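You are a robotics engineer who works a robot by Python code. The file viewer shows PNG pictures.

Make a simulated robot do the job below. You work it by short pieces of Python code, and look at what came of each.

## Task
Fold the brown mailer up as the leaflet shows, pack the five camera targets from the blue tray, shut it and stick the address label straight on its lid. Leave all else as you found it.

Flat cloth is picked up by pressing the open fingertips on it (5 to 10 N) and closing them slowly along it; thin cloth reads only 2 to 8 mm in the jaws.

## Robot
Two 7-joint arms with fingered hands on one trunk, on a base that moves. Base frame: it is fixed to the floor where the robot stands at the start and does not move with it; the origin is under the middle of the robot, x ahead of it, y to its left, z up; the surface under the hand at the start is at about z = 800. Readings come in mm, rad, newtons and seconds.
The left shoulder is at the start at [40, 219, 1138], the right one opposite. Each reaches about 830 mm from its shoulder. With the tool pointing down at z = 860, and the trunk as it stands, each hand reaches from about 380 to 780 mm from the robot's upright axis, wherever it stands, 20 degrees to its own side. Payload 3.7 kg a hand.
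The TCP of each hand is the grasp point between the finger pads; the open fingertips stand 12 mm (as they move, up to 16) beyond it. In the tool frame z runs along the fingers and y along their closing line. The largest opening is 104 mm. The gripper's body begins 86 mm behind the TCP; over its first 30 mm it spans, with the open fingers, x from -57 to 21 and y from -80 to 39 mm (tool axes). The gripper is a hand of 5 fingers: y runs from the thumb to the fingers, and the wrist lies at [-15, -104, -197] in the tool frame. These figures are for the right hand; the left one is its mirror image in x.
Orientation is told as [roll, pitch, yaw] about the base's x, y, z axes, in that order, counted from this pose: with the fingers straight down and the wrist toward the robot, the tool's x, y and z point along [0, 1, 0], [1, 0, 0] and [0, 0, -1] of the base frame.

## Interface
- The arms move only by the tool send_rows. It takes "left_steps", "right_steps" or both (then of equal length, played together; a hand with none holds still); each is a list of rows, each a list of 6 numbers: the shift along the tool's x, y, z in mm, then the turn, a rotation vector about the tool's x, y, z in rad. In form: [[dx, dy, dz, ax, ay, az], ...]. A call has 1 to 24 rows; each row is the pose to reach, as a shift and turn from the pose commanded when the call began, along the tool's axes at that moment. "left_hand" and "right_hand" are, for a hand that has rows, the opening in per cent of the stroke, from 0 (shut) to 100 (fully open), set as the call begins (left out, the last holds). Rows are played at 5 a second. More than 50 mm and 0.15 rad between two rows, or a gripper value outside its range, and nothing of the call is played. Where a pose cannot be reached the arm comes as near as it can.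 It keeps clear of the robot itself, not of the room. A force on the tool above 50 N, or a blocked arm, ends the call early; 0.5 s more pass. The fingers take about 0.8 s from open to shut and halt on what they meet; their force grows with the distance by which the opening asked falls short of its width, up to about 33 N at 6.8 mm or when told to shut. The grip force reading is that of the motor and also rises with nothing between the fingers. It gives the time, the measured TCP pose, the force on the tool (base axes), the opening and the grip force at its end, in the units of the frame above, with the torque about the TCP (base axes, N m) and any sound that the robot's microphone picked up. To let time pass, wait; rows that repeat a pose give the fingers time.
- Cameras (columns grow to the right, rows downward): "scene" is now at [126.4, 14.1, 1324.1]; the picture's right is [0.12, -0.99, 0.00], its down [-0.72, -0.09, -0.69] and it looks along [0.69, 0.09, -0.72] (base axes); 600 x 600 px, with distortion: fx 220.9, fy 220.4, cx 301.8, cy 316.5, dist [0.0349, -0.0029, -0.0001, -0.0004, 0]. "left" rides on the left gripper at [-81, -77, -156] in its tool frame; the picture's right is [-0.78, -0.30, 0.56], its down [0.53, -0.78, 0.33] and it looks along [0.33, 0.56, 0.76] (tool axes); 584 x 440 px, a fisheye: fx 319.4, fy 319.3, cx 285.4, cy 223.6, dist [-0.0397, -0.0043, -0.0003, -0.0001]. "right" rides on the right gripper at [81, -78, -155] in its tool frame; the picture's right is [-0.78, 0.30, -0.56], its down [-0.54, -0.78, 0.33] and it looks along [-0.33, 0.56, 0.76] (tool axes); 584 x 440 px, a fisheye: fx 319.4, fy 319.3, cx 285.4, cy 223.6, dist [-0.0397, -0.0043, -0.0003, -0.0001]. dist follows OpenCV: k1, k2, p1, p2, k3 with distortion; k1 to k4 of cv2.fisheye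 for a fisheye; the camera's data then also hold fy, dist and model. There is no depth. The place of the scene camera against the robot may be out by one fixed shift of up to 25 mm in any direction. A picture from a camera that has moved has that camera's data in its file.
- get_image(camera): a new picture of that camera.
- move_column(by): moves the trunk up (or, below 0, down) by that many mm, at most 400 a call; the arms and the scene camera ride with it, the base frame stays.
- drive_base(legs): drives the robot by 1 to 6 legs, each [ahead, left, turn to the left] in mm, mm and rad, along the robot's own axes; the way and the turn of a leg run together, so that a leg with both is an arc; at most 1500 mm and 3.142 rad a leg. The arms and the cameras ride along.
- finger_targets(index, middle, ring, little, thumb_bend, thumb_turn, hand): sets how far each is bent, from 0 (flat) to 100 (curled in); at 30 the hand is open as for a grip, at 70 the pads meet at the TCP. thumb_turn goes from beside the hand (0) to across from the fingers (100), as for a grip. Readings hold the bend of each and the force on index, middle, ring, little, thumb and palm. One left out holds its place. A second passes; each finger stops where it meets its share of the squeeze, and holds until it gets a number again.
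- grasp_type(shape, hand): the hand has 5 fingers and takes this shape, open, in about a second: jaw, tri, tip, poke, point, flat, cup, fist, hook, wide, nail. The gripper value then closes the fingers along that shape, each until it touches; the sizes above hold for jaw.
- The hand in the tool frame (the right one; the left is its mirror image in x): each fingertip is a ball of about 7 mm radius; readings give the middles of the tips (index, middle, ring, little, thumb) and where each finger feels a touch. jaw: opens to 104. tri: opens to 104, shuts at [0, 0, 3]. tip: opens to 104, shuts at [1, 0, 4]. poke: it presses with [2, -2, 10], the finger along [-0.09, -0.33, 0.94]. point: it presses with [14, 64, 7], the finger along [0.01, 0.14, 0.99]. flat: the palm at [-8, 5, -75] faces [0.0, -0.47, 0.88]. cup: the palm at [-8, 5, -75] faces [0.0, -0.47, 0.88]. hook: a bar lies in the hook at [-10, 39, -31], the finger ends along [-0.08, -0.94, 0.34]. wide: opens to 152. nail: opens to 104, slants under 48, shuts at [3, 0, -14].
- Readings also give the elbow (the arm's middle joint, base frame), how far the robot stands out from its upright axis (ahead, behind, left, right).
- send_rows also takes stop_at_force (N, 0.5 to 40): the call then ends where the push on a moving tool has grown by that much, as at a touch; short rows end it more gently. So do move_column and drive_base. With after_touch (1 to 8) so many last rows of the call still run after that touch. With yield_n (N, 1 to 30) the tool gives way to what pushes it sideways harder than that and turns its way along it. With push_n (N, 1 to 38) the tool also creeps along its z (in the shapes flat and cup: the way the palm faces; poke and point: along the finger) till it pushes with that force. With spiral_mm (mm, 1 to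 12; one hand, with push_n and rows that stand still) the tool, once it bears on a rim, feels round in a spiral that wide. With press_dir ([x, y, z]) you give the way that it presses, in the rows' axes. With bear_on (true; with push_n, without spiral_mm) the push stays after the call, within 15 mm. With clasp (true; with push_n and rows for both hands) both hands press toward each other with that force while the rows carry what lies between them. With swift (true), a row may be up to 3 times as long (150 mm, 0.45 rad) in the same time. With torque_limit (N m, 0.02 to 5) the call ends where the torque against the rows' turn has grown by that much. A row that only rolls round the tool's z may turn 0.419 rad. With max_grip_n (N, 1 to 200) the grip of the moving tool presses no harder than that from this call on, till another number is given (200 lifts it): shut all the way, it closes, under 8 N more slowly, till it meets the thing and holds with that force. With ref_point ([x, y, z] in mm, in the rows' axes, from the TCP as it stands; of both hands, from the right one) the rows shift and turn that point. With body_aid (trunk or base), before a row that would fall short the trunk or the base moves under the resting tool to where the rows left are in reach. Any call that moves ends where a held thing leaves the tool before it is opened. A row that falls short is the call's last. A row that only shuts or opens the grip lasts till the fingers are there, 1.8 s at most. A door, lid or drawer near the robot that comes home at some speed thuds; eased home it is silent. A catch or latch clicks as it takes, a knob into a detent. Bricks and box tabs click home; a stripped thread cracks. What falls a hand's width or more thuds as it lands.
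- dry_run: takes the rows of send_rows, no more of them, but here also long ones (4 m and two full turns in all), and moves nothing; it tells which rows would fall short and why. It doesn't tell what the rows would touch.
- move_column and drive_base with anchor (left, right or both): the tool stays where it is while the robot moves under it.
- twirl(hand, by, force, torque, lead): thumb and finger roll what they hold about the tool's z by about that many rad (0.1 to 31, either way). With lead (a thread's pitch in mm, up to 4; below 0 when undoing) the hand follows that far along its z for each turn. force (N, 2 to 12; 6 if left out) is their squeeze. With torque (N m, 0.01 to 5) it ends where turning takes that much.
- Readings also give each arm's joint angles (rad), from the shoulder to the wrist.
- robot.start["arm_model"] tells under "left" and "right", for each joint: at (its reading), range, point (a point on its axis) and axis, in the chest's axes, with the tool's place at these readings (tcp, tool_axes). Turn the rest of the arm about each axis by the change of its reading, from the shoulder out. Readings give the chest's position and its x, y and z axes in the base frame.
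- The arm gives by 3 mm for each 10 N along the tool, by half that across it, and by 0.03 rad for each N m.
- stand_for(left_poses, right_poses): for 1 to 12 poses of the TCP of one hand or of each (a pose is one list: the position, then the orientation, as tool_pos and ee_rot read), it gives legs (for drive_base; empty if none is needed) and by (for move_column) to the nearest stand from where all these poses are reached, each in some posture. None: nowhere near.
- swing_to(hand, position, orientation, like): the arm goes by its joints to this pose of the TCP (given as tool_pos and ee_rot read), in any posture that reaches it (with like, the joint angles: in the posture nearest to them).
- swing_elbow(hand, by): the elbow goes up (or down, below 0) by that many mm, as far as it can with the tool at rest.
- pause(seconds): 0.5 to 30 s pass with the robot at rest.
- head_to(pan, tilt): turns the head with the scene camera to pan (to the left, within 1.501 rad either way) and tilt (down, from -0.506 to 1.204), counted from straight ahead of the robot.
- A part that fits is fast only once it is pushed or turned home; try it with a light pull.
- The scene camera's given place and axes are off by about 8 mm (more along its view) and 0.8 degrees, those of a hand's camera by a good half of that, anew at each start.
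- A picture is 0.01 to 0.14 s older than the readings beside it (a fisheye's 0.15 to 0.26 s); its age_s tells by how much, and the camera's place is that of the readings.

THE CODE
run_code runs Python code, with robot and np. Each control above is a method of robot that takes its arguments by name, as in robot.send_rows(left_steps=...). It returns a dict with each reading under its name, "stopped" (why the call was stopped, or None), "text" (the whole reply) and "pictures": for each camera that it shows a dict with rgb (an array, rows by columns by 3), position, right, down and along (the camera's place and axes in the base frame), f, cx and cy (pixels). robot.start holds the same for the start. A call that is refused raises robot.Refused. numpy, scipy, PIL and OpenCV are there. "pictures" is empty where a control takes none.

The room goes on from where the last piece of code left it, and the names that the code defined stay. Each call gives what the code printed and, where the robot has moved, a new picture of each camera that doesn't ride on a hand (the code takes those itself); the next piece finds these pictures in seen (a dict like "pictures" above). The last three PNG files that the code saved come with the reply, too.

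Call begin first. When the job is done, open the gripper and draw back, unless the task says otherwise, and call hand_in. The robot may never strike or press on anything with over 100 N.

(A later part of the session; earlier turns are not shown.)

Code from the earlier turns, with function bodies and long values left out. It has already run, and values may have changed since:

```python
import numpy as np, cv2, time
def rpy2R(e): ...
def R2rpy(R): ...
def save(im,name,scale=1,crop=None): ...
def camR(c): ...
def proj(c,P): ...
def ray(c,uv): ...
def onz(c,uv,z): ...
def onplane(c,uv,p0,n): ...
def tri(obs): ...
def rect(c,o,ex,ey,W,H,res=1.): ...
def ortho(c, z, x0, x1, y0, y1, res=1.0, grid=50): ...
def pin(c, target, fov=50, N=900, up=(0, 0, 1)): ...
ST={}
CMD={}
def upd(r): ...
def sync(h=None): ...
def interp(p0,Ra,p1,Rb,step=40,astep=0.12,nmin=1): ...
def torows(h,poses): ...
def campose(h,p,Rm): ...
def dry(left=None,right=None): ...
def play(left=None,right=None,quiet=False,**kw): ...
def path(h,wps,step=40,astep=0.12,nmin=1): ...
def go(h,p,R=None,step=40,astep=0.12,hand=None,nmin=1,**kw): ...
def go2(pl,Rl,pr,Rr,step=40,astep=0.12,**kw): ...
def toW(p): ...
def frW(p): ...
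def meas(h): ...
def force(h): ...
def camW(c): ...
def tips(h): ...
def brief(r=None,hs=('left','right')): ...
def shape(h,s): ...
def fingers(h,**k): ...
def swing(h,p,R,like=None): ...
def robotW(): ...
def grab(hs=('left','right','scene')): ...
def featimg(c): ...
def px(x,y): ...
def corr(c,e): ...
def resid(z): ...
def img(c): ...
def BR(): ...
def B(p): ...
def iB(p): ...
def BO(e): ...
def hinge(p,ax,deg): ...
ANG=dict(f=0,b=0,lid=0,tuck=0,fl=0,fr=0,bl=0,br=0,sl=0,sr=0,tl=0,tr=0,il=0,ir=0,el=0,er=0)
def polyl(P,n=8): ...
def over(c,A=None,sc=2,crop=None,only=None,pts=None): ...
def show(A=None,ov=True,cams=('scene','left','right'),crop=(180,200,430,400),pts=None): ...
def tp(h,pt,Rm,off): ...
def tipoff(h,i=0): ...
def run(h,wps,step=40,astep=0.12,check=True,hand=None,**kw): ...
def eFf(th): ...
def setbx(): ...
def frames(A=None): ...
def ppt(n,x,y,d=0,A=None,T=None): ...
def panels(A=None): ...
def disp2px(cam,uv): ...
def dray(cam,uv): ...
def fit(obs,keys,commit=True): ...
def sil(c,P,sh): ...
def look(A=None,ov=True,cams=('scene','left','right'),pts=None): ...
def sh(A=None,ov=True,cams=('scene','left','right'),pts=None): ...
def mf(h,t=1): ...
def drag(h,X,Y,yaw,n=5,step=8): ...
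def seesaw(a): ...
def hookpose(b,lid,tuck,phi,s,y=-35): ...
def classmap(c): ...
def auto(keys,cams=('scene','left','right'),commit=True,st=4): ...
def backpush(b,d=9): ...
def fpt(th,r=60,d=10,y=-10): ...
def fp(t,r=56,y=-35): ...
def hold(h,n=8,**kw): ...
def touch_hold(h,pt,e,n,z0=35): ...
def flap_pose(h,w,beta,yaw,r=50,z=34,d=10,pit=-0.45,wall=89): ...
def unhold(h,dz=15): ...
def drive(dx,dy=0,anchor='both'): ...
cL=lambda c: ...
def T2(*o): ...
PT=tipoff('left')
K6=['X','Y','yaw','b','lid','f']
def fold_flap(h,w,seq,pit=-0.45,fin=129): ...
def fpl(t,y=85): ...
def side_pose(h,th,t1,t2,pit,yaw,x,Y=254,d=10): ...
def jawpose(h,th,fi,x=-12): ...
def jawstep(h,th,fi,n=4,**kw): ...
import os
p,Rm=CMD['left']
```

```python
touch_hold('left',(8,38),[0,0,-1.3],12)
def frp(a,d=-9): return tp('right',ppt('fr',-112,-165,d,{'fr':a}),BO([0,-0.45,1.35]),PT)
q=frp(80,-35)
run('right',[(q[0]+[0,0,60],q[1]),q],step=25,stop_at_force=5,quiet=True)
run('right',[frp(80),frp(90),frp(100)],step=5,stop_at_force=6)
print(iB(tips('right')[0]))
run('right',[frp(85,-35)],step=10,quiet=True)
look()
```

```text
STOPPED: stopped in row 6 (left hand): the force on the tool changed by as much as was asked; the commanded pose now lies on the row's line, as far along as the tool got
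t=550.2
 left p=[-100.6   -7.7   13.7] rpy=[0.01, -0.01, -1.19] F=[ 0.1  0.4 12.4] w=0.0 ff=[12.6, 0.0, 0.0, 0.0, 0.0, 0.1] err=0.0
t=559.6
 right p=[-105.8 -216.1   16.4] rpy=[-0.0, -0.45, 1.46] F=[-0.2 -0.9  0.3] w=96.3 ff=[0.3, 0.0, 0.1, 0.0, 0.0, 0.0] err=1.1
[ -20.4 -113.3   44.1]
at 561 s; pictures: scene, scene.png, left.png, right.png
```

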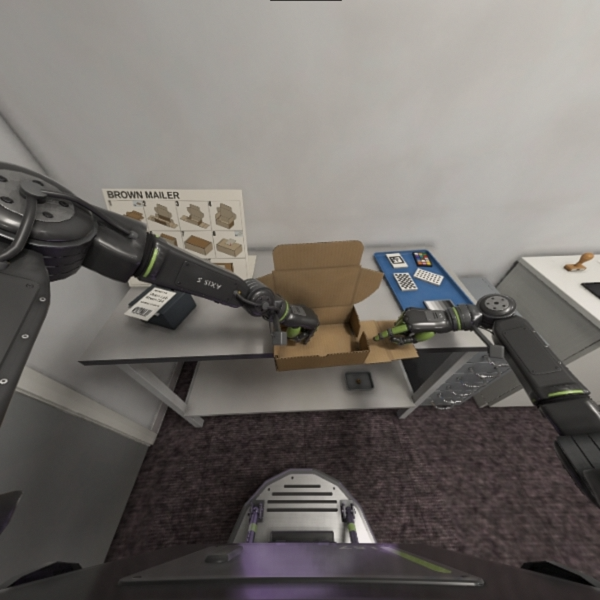

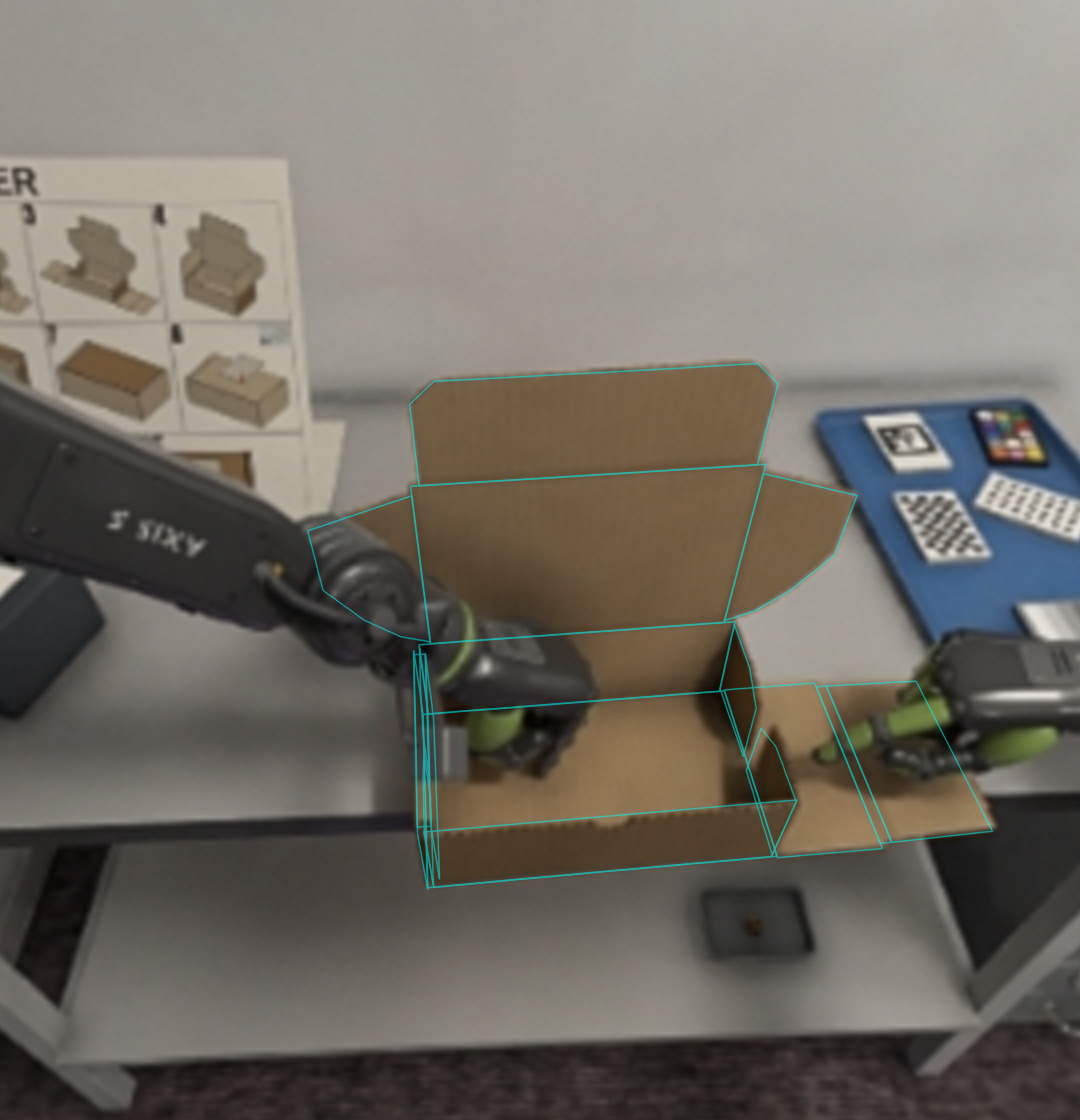

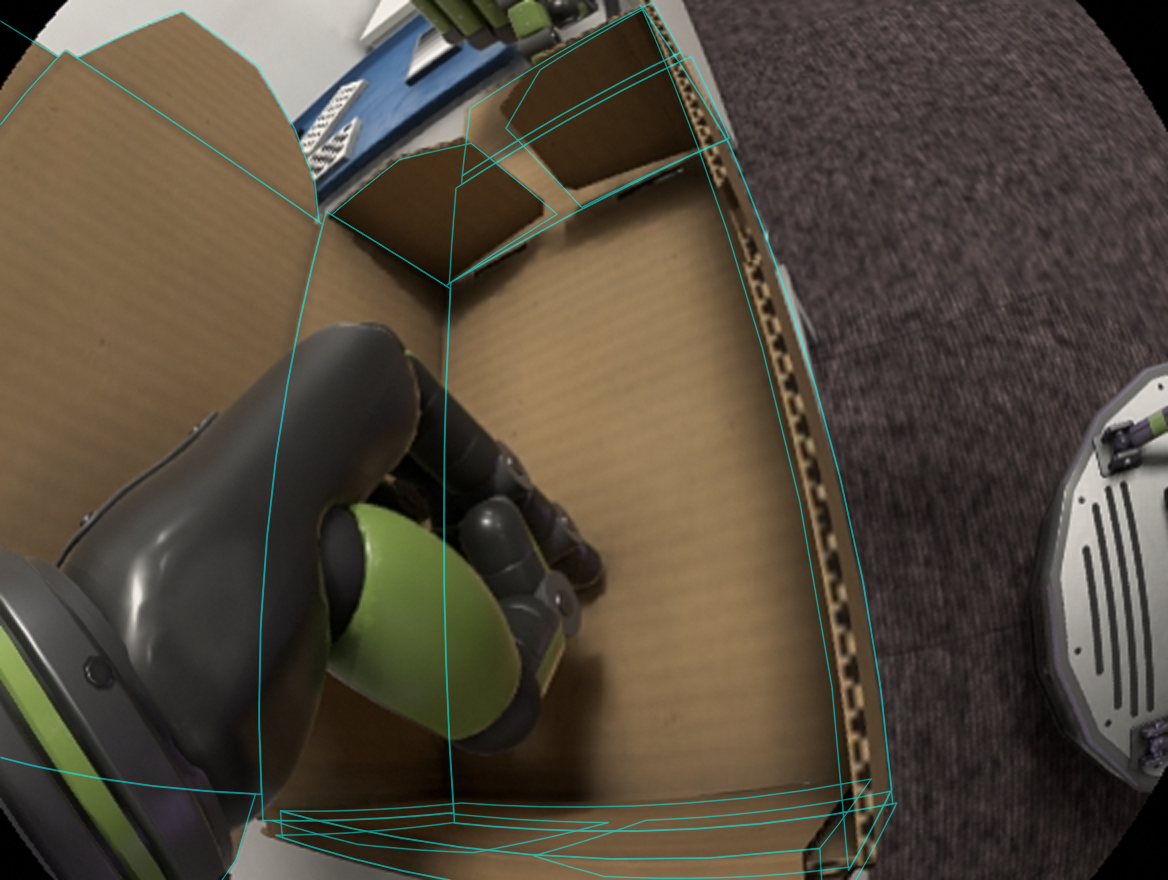

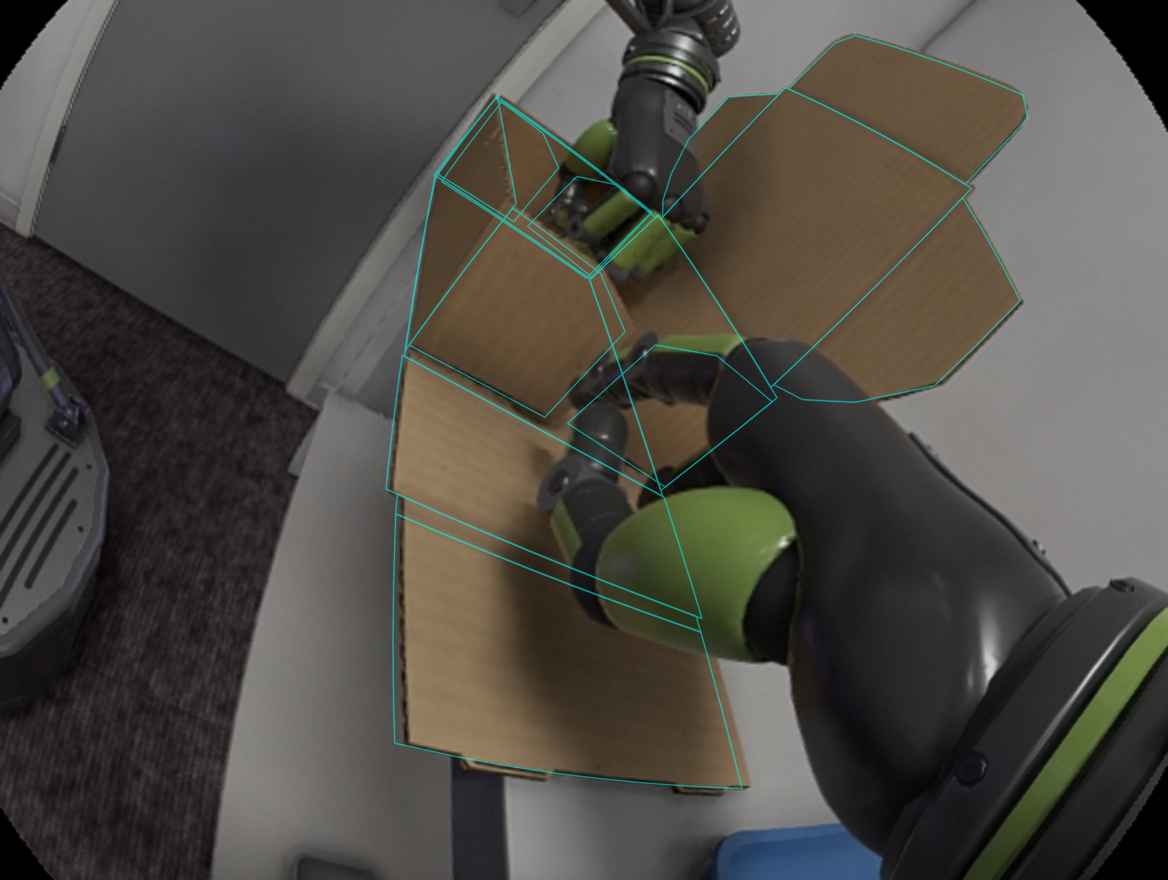

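```python
h='right'
run(h,[flap_pose(h,'f',b,y) for b,y in ((70,82),(85,86),(100,90),(118,94),(133,94))],step=7,stop_at_force=8); print(mf(h))
look({'fr':133},cams=('left',)); os.rename('left.png','max.png')
run(h,[flap_pose(h,'f',b,y) for b,y in ((112,93),(95,90),(80,86),(62,82))],step=12,quiet=True)
look(cams=('left','right')); os.utime('max.png')
```

```text
t=564.4
 right p=[-101.6 -186.4    8. ] rpy=[0.0, -0.45, 1.74] F=[-0.3 -0.4  0.5] w=96.0 ff=[0.9, 0.0, 0.0, 0.0, 0.1, 0.1] err=0.8
[ 0.2 -0.8  0. ]
at 568 s; pictures: scene, left.png, max.png, right.png
```

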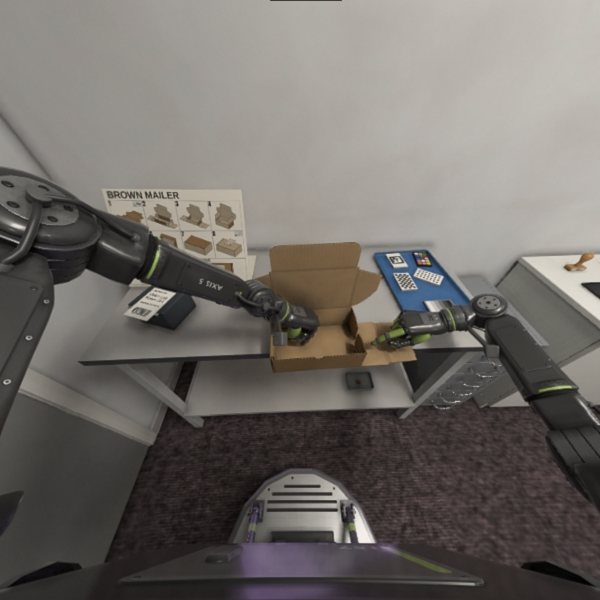

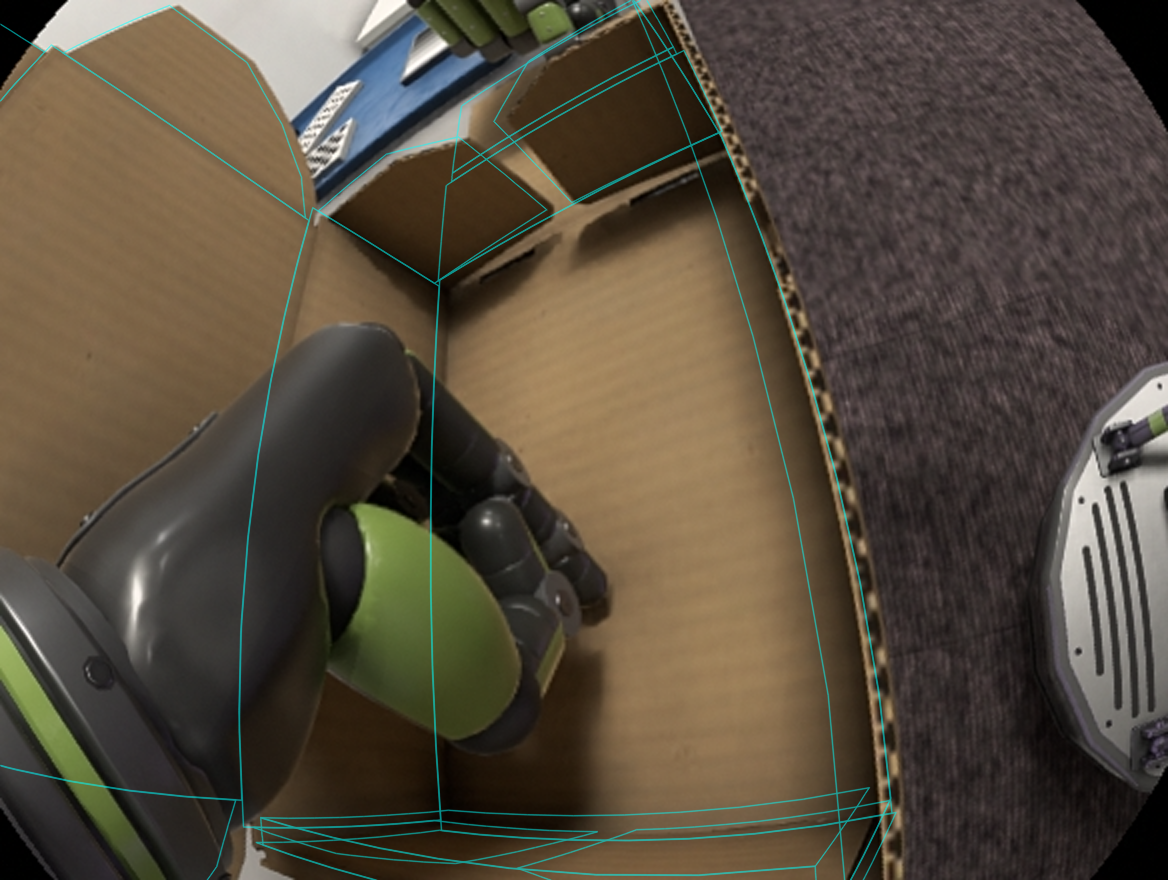

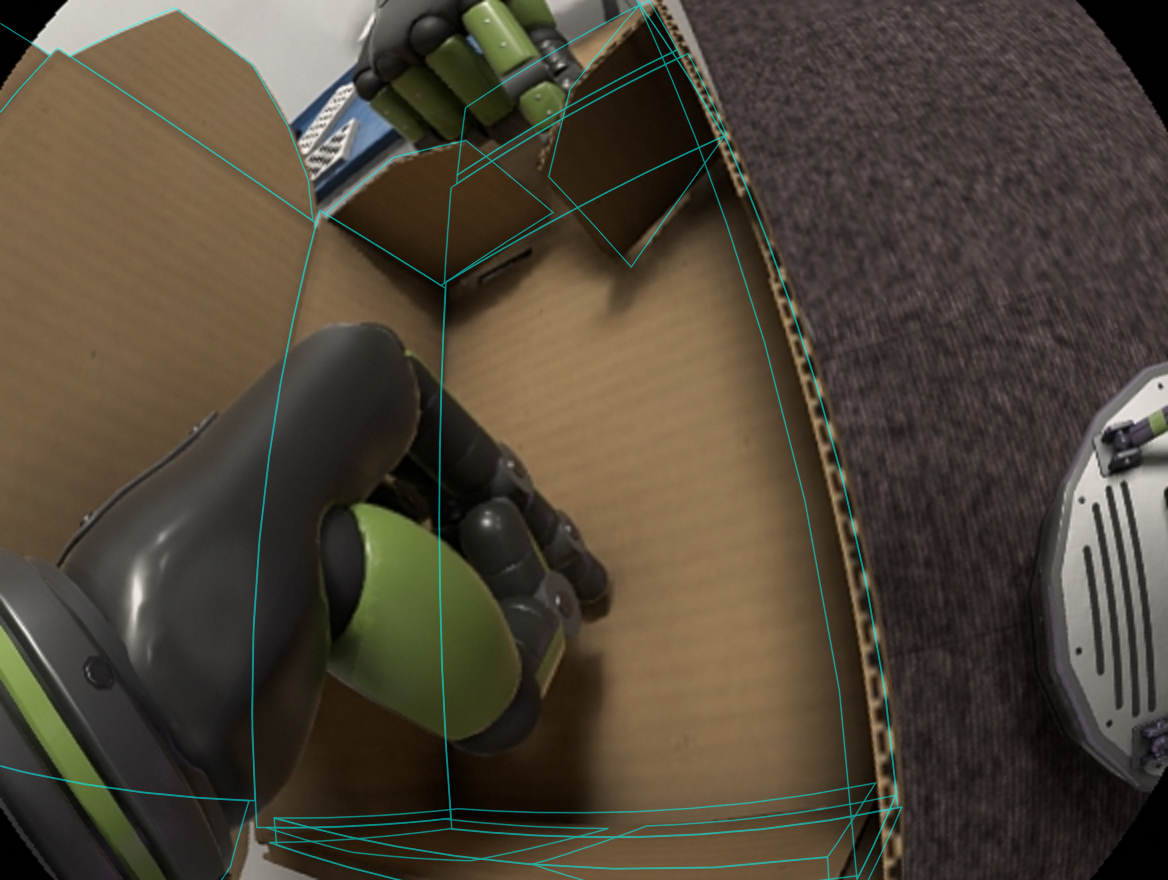

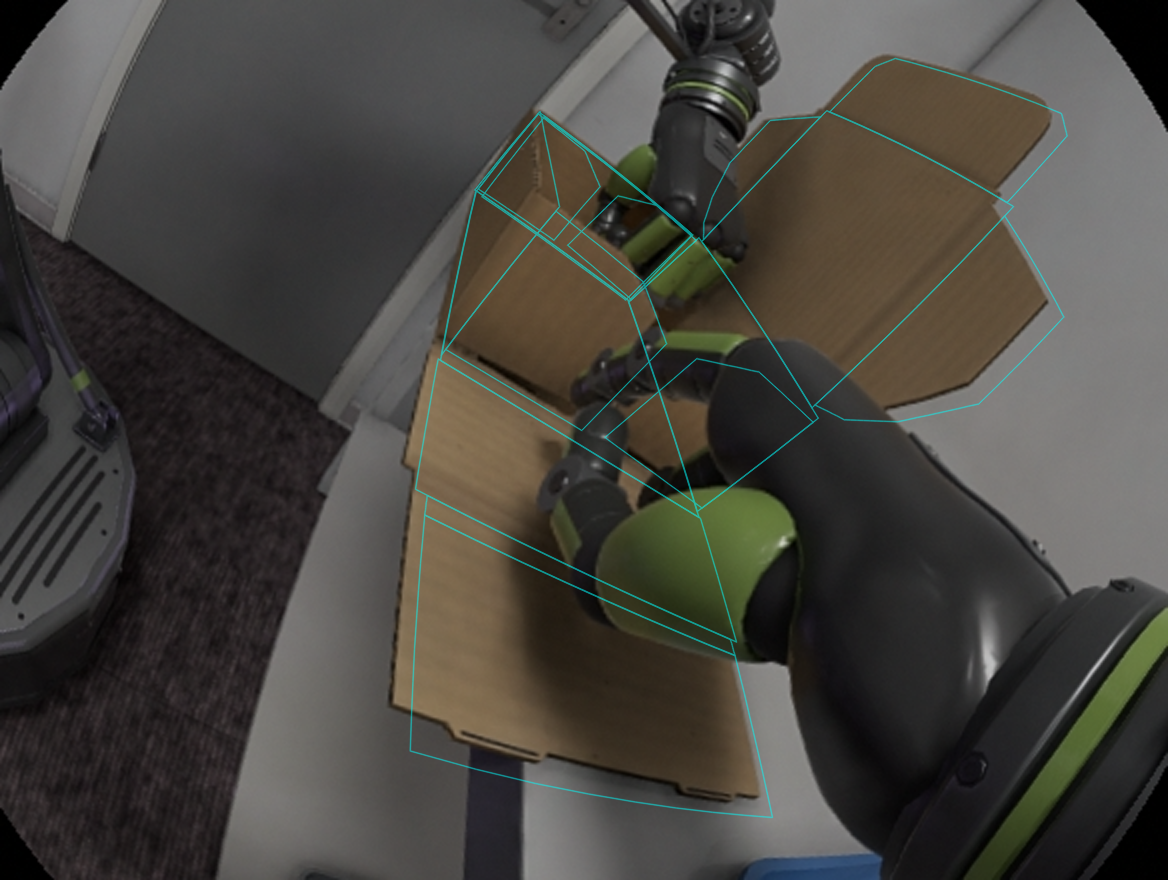

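```python
K5=['X','Y','yaw','b','lid']
run('right',[(CMD['right'][0]+[-20,-40,50],None)],quiet=True)
look(); auto(K5); auto(['fr','br'],cams=('left',),commit=False); sh(); brief(); print(ST['left_fingertips'])
```

```text
{'X': -111.0, 'Y': -37.0, 'yaw': 5.3, 'b': 87.2, 'lid': 3.6} loss 53778 -> 46663
{'fr': 90.0, 'br': 91.0} loss 11172 -> 11160
t=568.7
 left p=[-100.2   -8.6   10.3] rpy=[0.0, -0.01, -1.2] F=[ 1.  -2.4 12. ] w=0.0 ff=[12.5, 0.0, 0.0, 0.0, 0.0, 0.0] err=3.5
 right p=[-130.7 -289.9   59.4] rpy=[-0.0, -0.45, 1.53] F=[-0.1 -0.3 -0.4] w=96.5 ff=[0.1, 0.0, 0.1, 0.0, 0.0, 0.0] err=1.6
[[-4.4, -7.0, -1.2], [8.9, -3.9, -46.2], [25.3, -6.3, -55.3], [37.4, -7.8, -62.2], [-6.2, -3.7, -40.7]]
at 569 s; pictures: scene, scene.png, left.png, right.png
```

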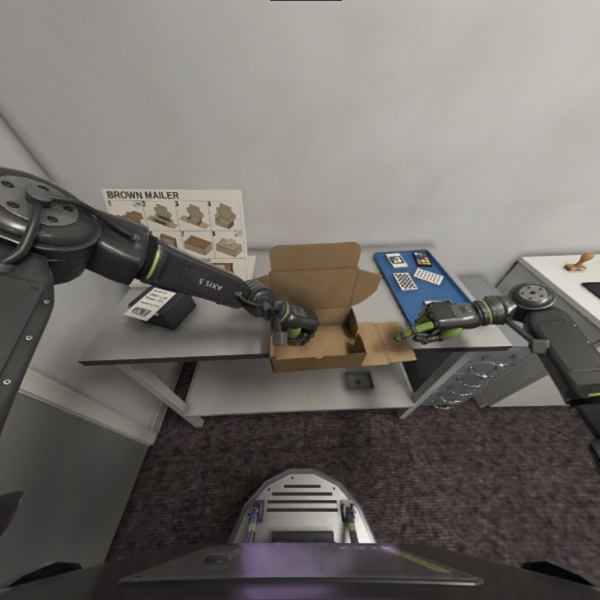

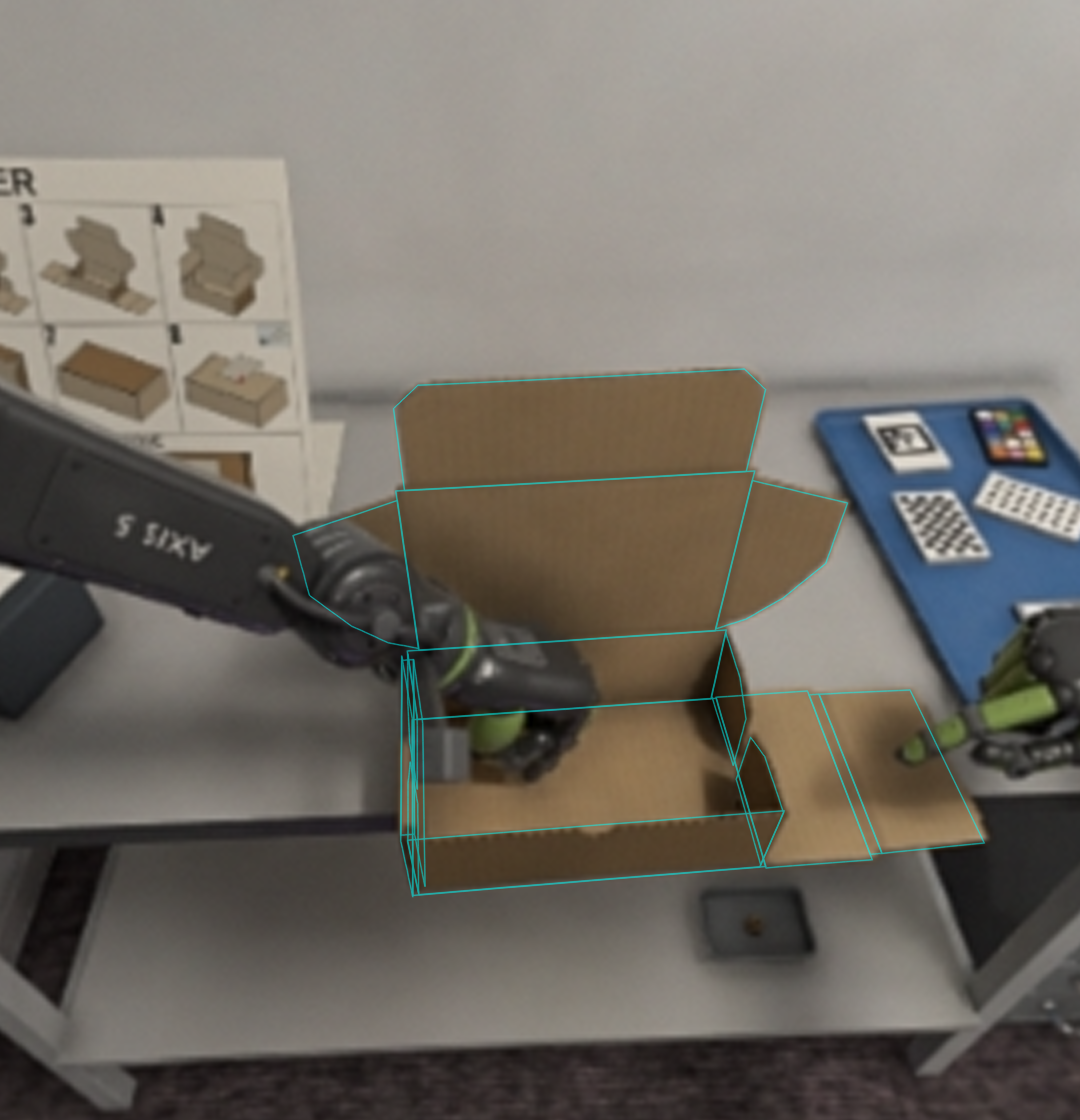

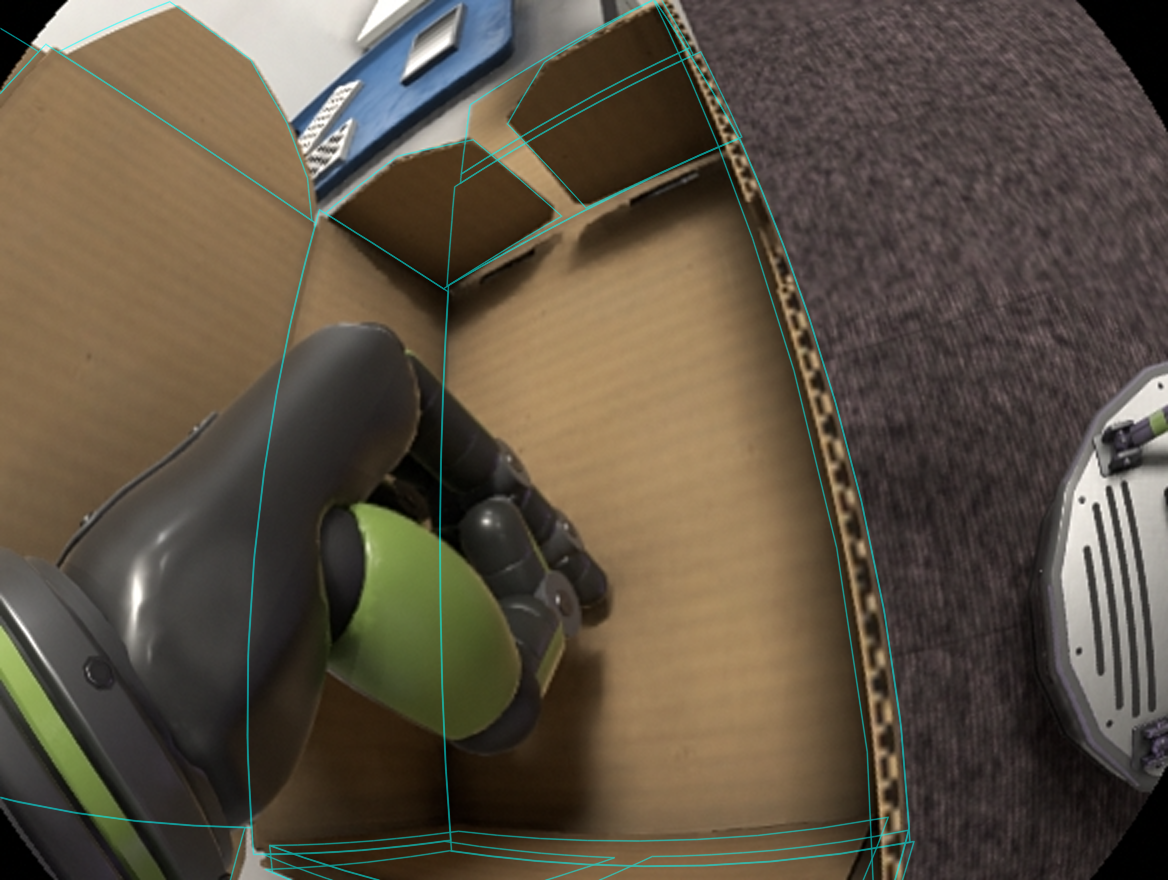

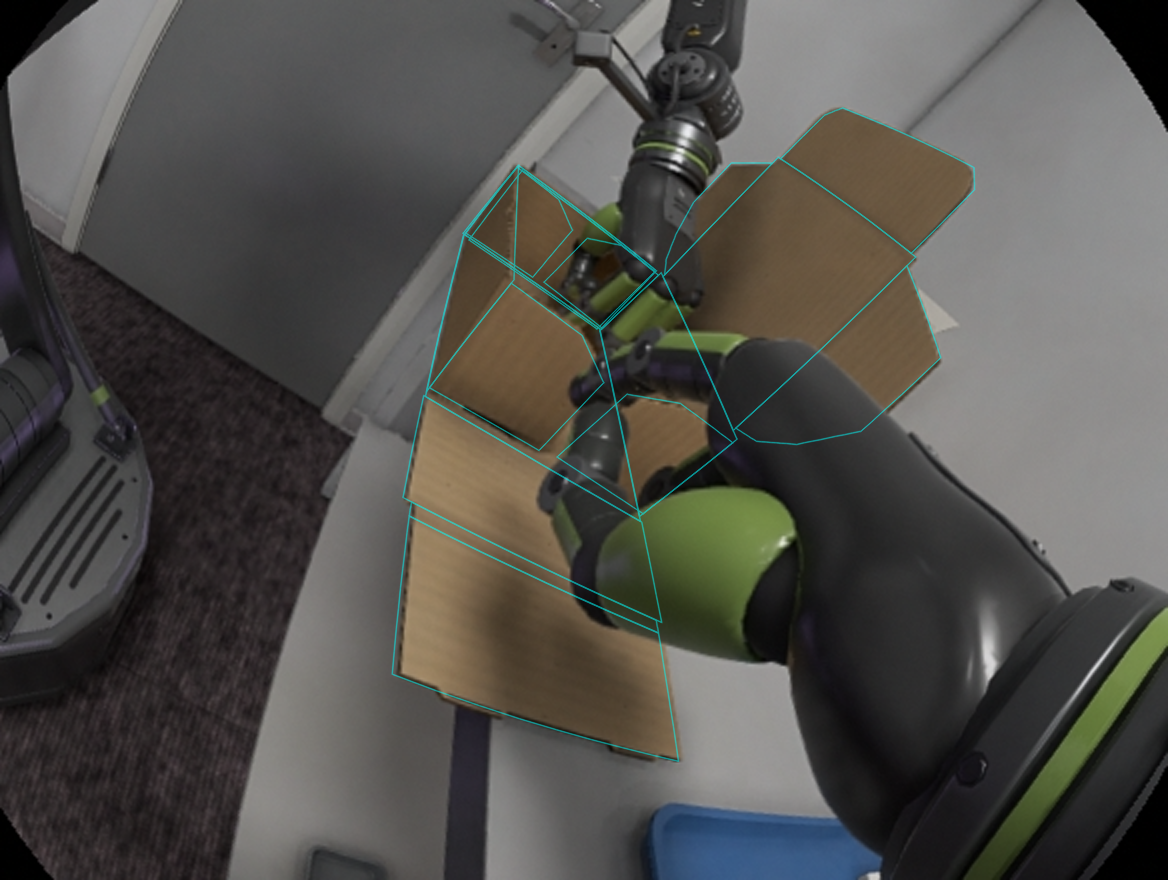

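```python
sync('left'); 
print(ST.get('left_commanded_pos'), [k for k in ST if k.startswith('left')])
h='right'; Rs=BO([0,-0.9,np.radians(50)])
wp=[tp(h,B([-105,-290,70]),Rs,PT),tp(h,B([-105,-290,10]),Rs,PT),tp(h,B([-90,-290,-28]),Rs,PT),tp(h,B([-54,-254,-28]),Rs,PT)]
print(dry(right=path(h,wp,60,0.2)))
for w in wp: print(w[0].round(0), campose(h,*w)[0].round(0))
print(B([-54,-254,-28]), -129.5-0.0425*B([-54,-254,-28])[1])
```

```text
None ['left_tool_pos', 'left_ee_rot', 'left_wrist_force', 'left_wrist_torque', 'left_grip_width', 'left_grasp_force', 'left_shape', 'left_bend', 'left_finger forces', 'left_fingertips', 'left_joint angles', 'left_elbow', "left joints allow a turn about the tool's z of", 'left_mean force', 'left_touch', 'left_still pressing with']
every row is in reach
right fingertips at the last pose, as now bent (base frame): [[380.0, -344.0, 773.0], [323.0, -416.0, 754.0], [328.0, -431.0, 754.0], [332.0, -443.0, 757.0], [345.0, -365.0, 764.0]]
[-200. -376.   21.] [-364. -469.   57.]
[-200. -376.  -39.] [-364. -469.   -3.]
[-185. -374.  -77.] [-349. -468.  -41.]
[-153. -335.  -77.] [-316. -429.  -41.]
[-141.3 -294.9  -28. ] -116.96666138490758
at 569 s; pictures: scene
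```

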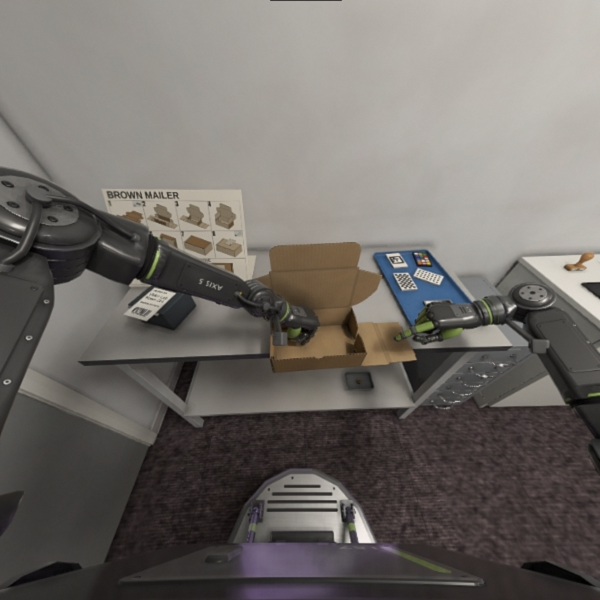

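```python
HP=np.array([(-58,35,-45),(-55,15,-30),(-30,30,-20),(-10,35,-15),(-55,-10,-60),(-58,30,-85),(-50,-45,-120),(-40,-18,-70),(20,-30,-70),(18,25,-22)],float)
def clear_table(h,q):
    P=q[0]+(HP*([-1,1,1] if h=='left' else 1))@q[1].T
    dx=(-129.5-0.0425*P[:,1])-P[:,0]
    d=np.where(P[:,2]>0,np.where(dx>0,np.hypot(dx,P[:,2]),P[:,2]),dx)
    return d.min().round(0)
seqR=[(0,0,0,-0.9,34,-54),(8,1,1,-0.9,34,-54),(16,3,2,-0.9,38,-53),(26,4,3,-0.85,44,-50),(38,4,3,-0.75,52,-47),(50,4,3,-0.65,60,-42),(60,4,3,-0.55,68,-36),(70,4,3,-0.5,72,-28),(80,4,3,-0.45,76,-22),(90,4,3,-0.45,78,-18),(91,18,6,-0.45,78,-16),(91,32,8,-0.42,78,-15),(91,40,15,-0.38,80,-14),(91,50,20,-0.32,80,-13),(91,58,27,-0.25,82,-12),(90,65,35,-0.18,82,-12),(90,70,42,-0.1,82,-12)]
Rs=BO([0,-0.9,np.radians(34)])
wp=[tp(h,B([-105,-280,70]),Rs,PT),tp(h,B([-105,-280,10]),Rs,PT),tp(h,B([-90,-280,-26]),Rs,PT),tp(h,B([-54,-254,-26]),Rs,PT)]
print([clear_table(h,w) for w in wp],[clear_table(h,side_pose(h,*s)) for s in seqR])
print(dry(right=wp+[side_pose(h,*s) for s in seqR]))
```

```text
[np.float64(92.0), np.float64(75.0), np.float64(59.0), np.float64(24.0)] [np.float64(24.0), np.float64(26.0), np.float64(26.0), np.float64(45.0), np.float64(75.0), np.float64(102.0), np.float64(119.0), np.float64(131.0), np.float64(139.0), np.float64(142.0), np.float64(140.0), np.float64(133.0), np.float64(125.0), np.float64(113.0), np.float64(100.0), np.float64(88.0), np.float64(78.0)]
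every row is in reach
right fingertips at the last pose, as now bent (base frame): [[470.0, -158.0, 865.0], [464.0, -237.0, 916.0], [476.0, -246.0, 920.0], [487.0, -251.0, 925.0], [453.0, -189.0, 889.0]]
at 569 s; pictures: scene
```

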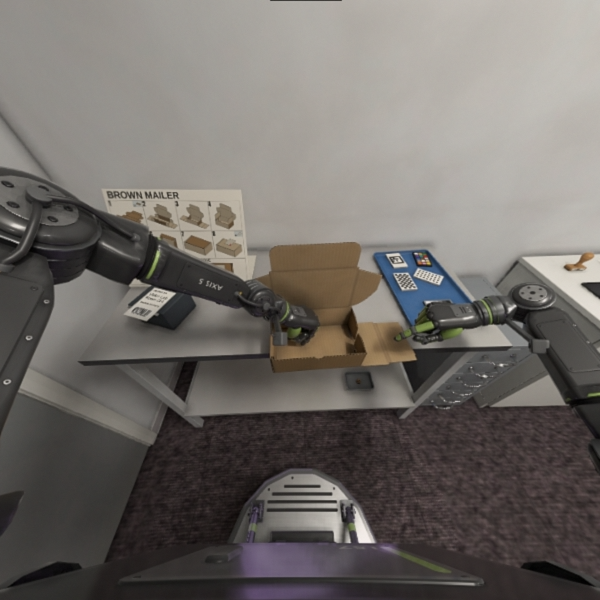

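```python
run(h,wp[:1],step=30,quiet=True)
run(h,wp[1:],step=12,stop_at_force=5)
look(); auto(K5); sh(); brief()
```

```text
t=576.8
 right p=[-163. -331.  -76.] rpy=[-0.0, -0.9, 0.69] F=[0.4 0.4 0.2] w=96.5 ff=[0.1, 0.0, 0.0, 0.0, 0.1, 0.1] err=1.4
{'X': -111.0, 'Y': -37.0, 'yaw': 5.3, 'b': 86.7, 'lid': 4.3} loss 40170 -> 40161
t=576.8
 left p=[-100.3   -8.4   10.2] rpy=[0.0, -0.01, -1.2] F=[ 1.3 -1.4 10.8] w=0.0 ff=[11.2, 0.0, 0.0, 0.0, 0.0, 0.0] err=0.3
 right p=[-163. -331.  -76.] rpy=[-0.0, -0.9, 0.69] F=[0.4 0.4 0.2] w=96.5 ff=[0.1, 0.0, 0.0, 0.0, 0.1, 0.1] err=1.4
at 577 s; pictures: scene, scene.png, left.png, right.png
```

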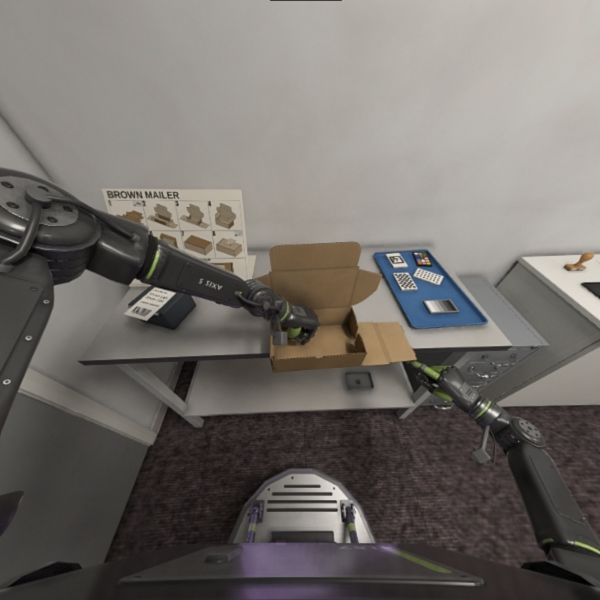

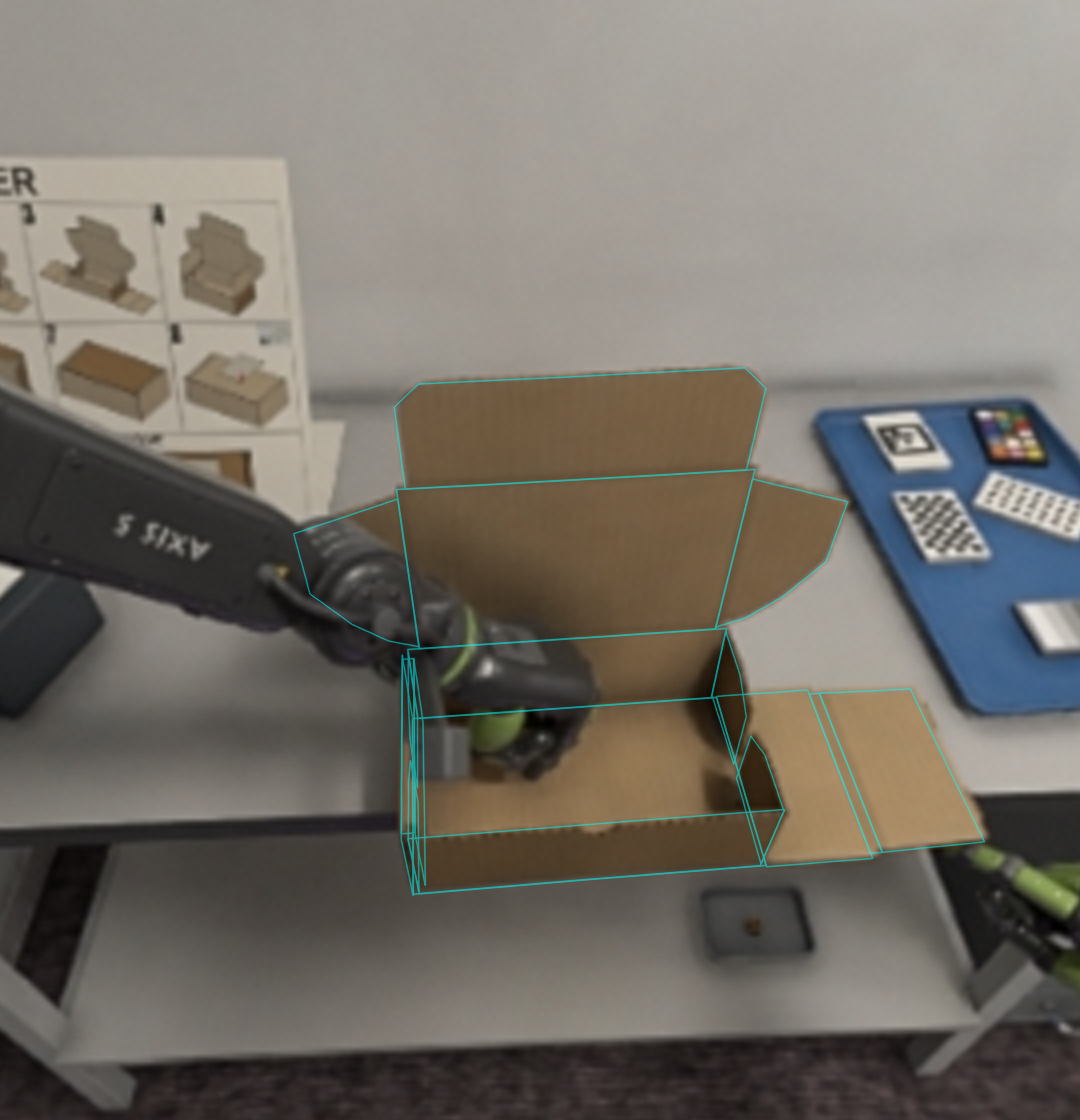

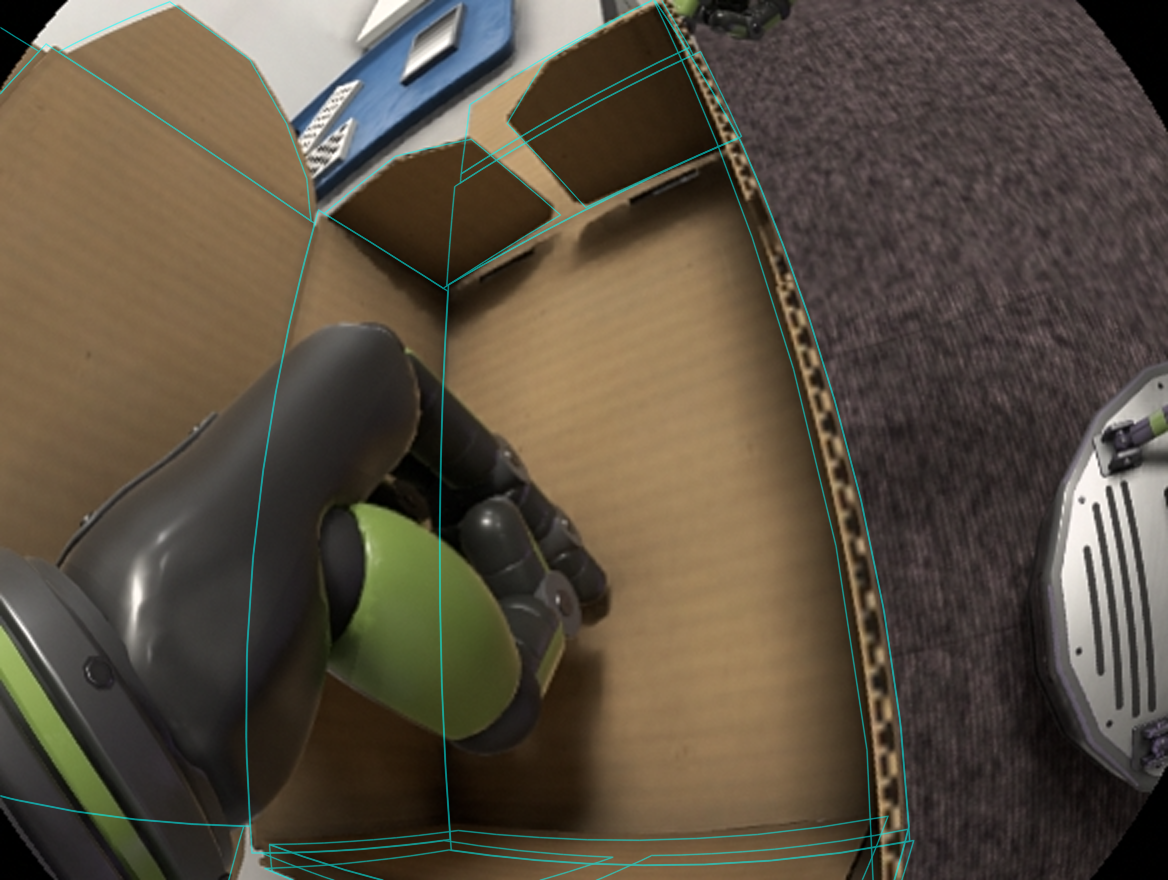

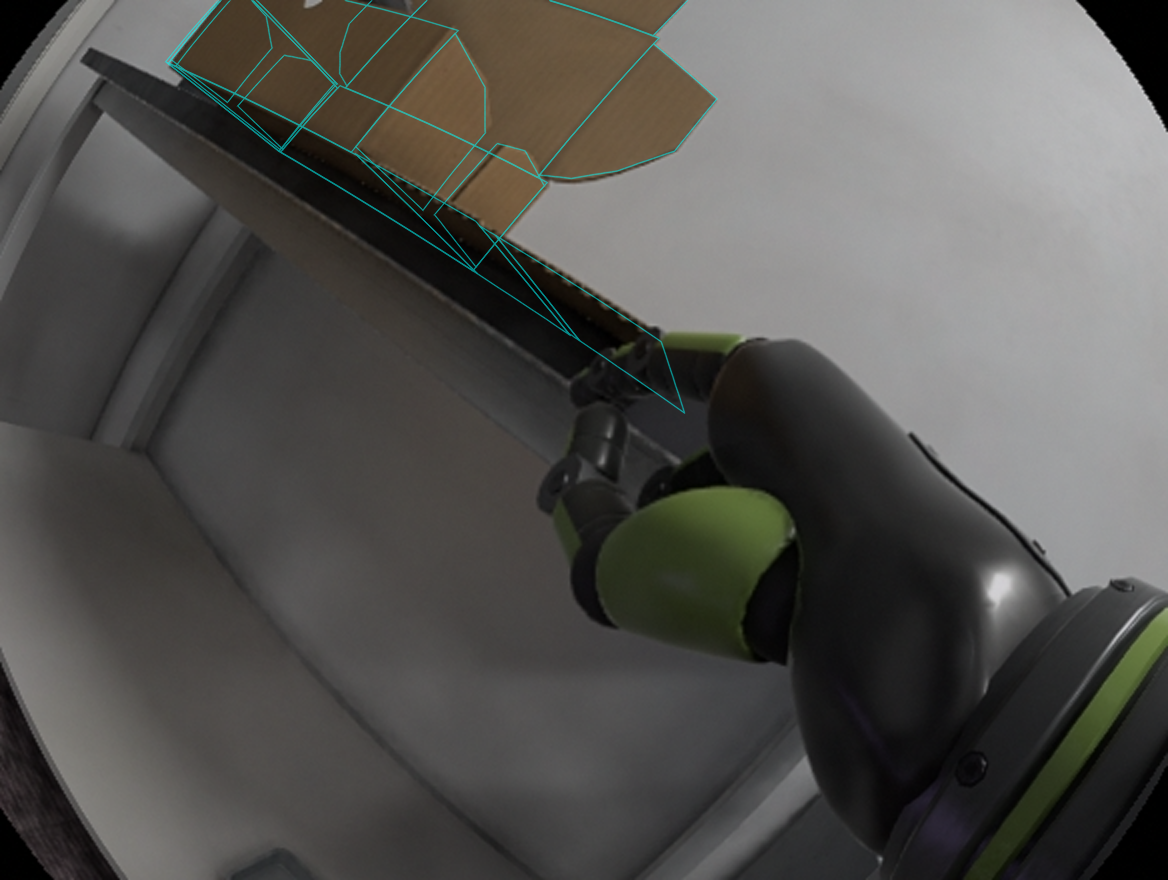

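```python
run(h,[side_pose(h,*s) for s in seqR[:7]],step=10,stop_at_force=8); print(mf(h))
ANG.update(sr=60,tr=4,ir=3)
look(); auto(K5+['sr','tr']); sh(); brief()
```

```text
t=584.4
 right p=[-133.  -283.5   88.5] rpy=[-0.0, -0.55, 1.28] F=[-1.4 -1.9 -0.9] w=0.0 ff=[1.0, 0.0, 0.0, 0.0, 0.0, 0.0] err=1.2
[-0.  -0.8  0.2]
{'X': -112.5, 'Y': -33.5, 'yaw': 5.3, 'b': 84.7, 'lid': 7.1, 'sr': 57.5, 'tr': 5.0} loss 46702 -> 45665
t=585.4
 left p=[-98.   -7.7   7.7] rpy=[0.0, -0.0, -1.2] F=[-0.7 -1.2 12.7] w=0.0 ff=[12.6, 0.0, 0.0, 0.0, 0.0, 0.0] err=3.5
 right p=[-133.  -283.4   88.4] rpy=[0.0, -0.55, 1.28] F=[ 0.2 -0.7  0.6] w=96.3 ff=[0.9, 0.1, 0.0, 0.0, 0.0, 0.0] err=1.2
at 585 s; pictures: scene, scene.png, left.png, right.png
```

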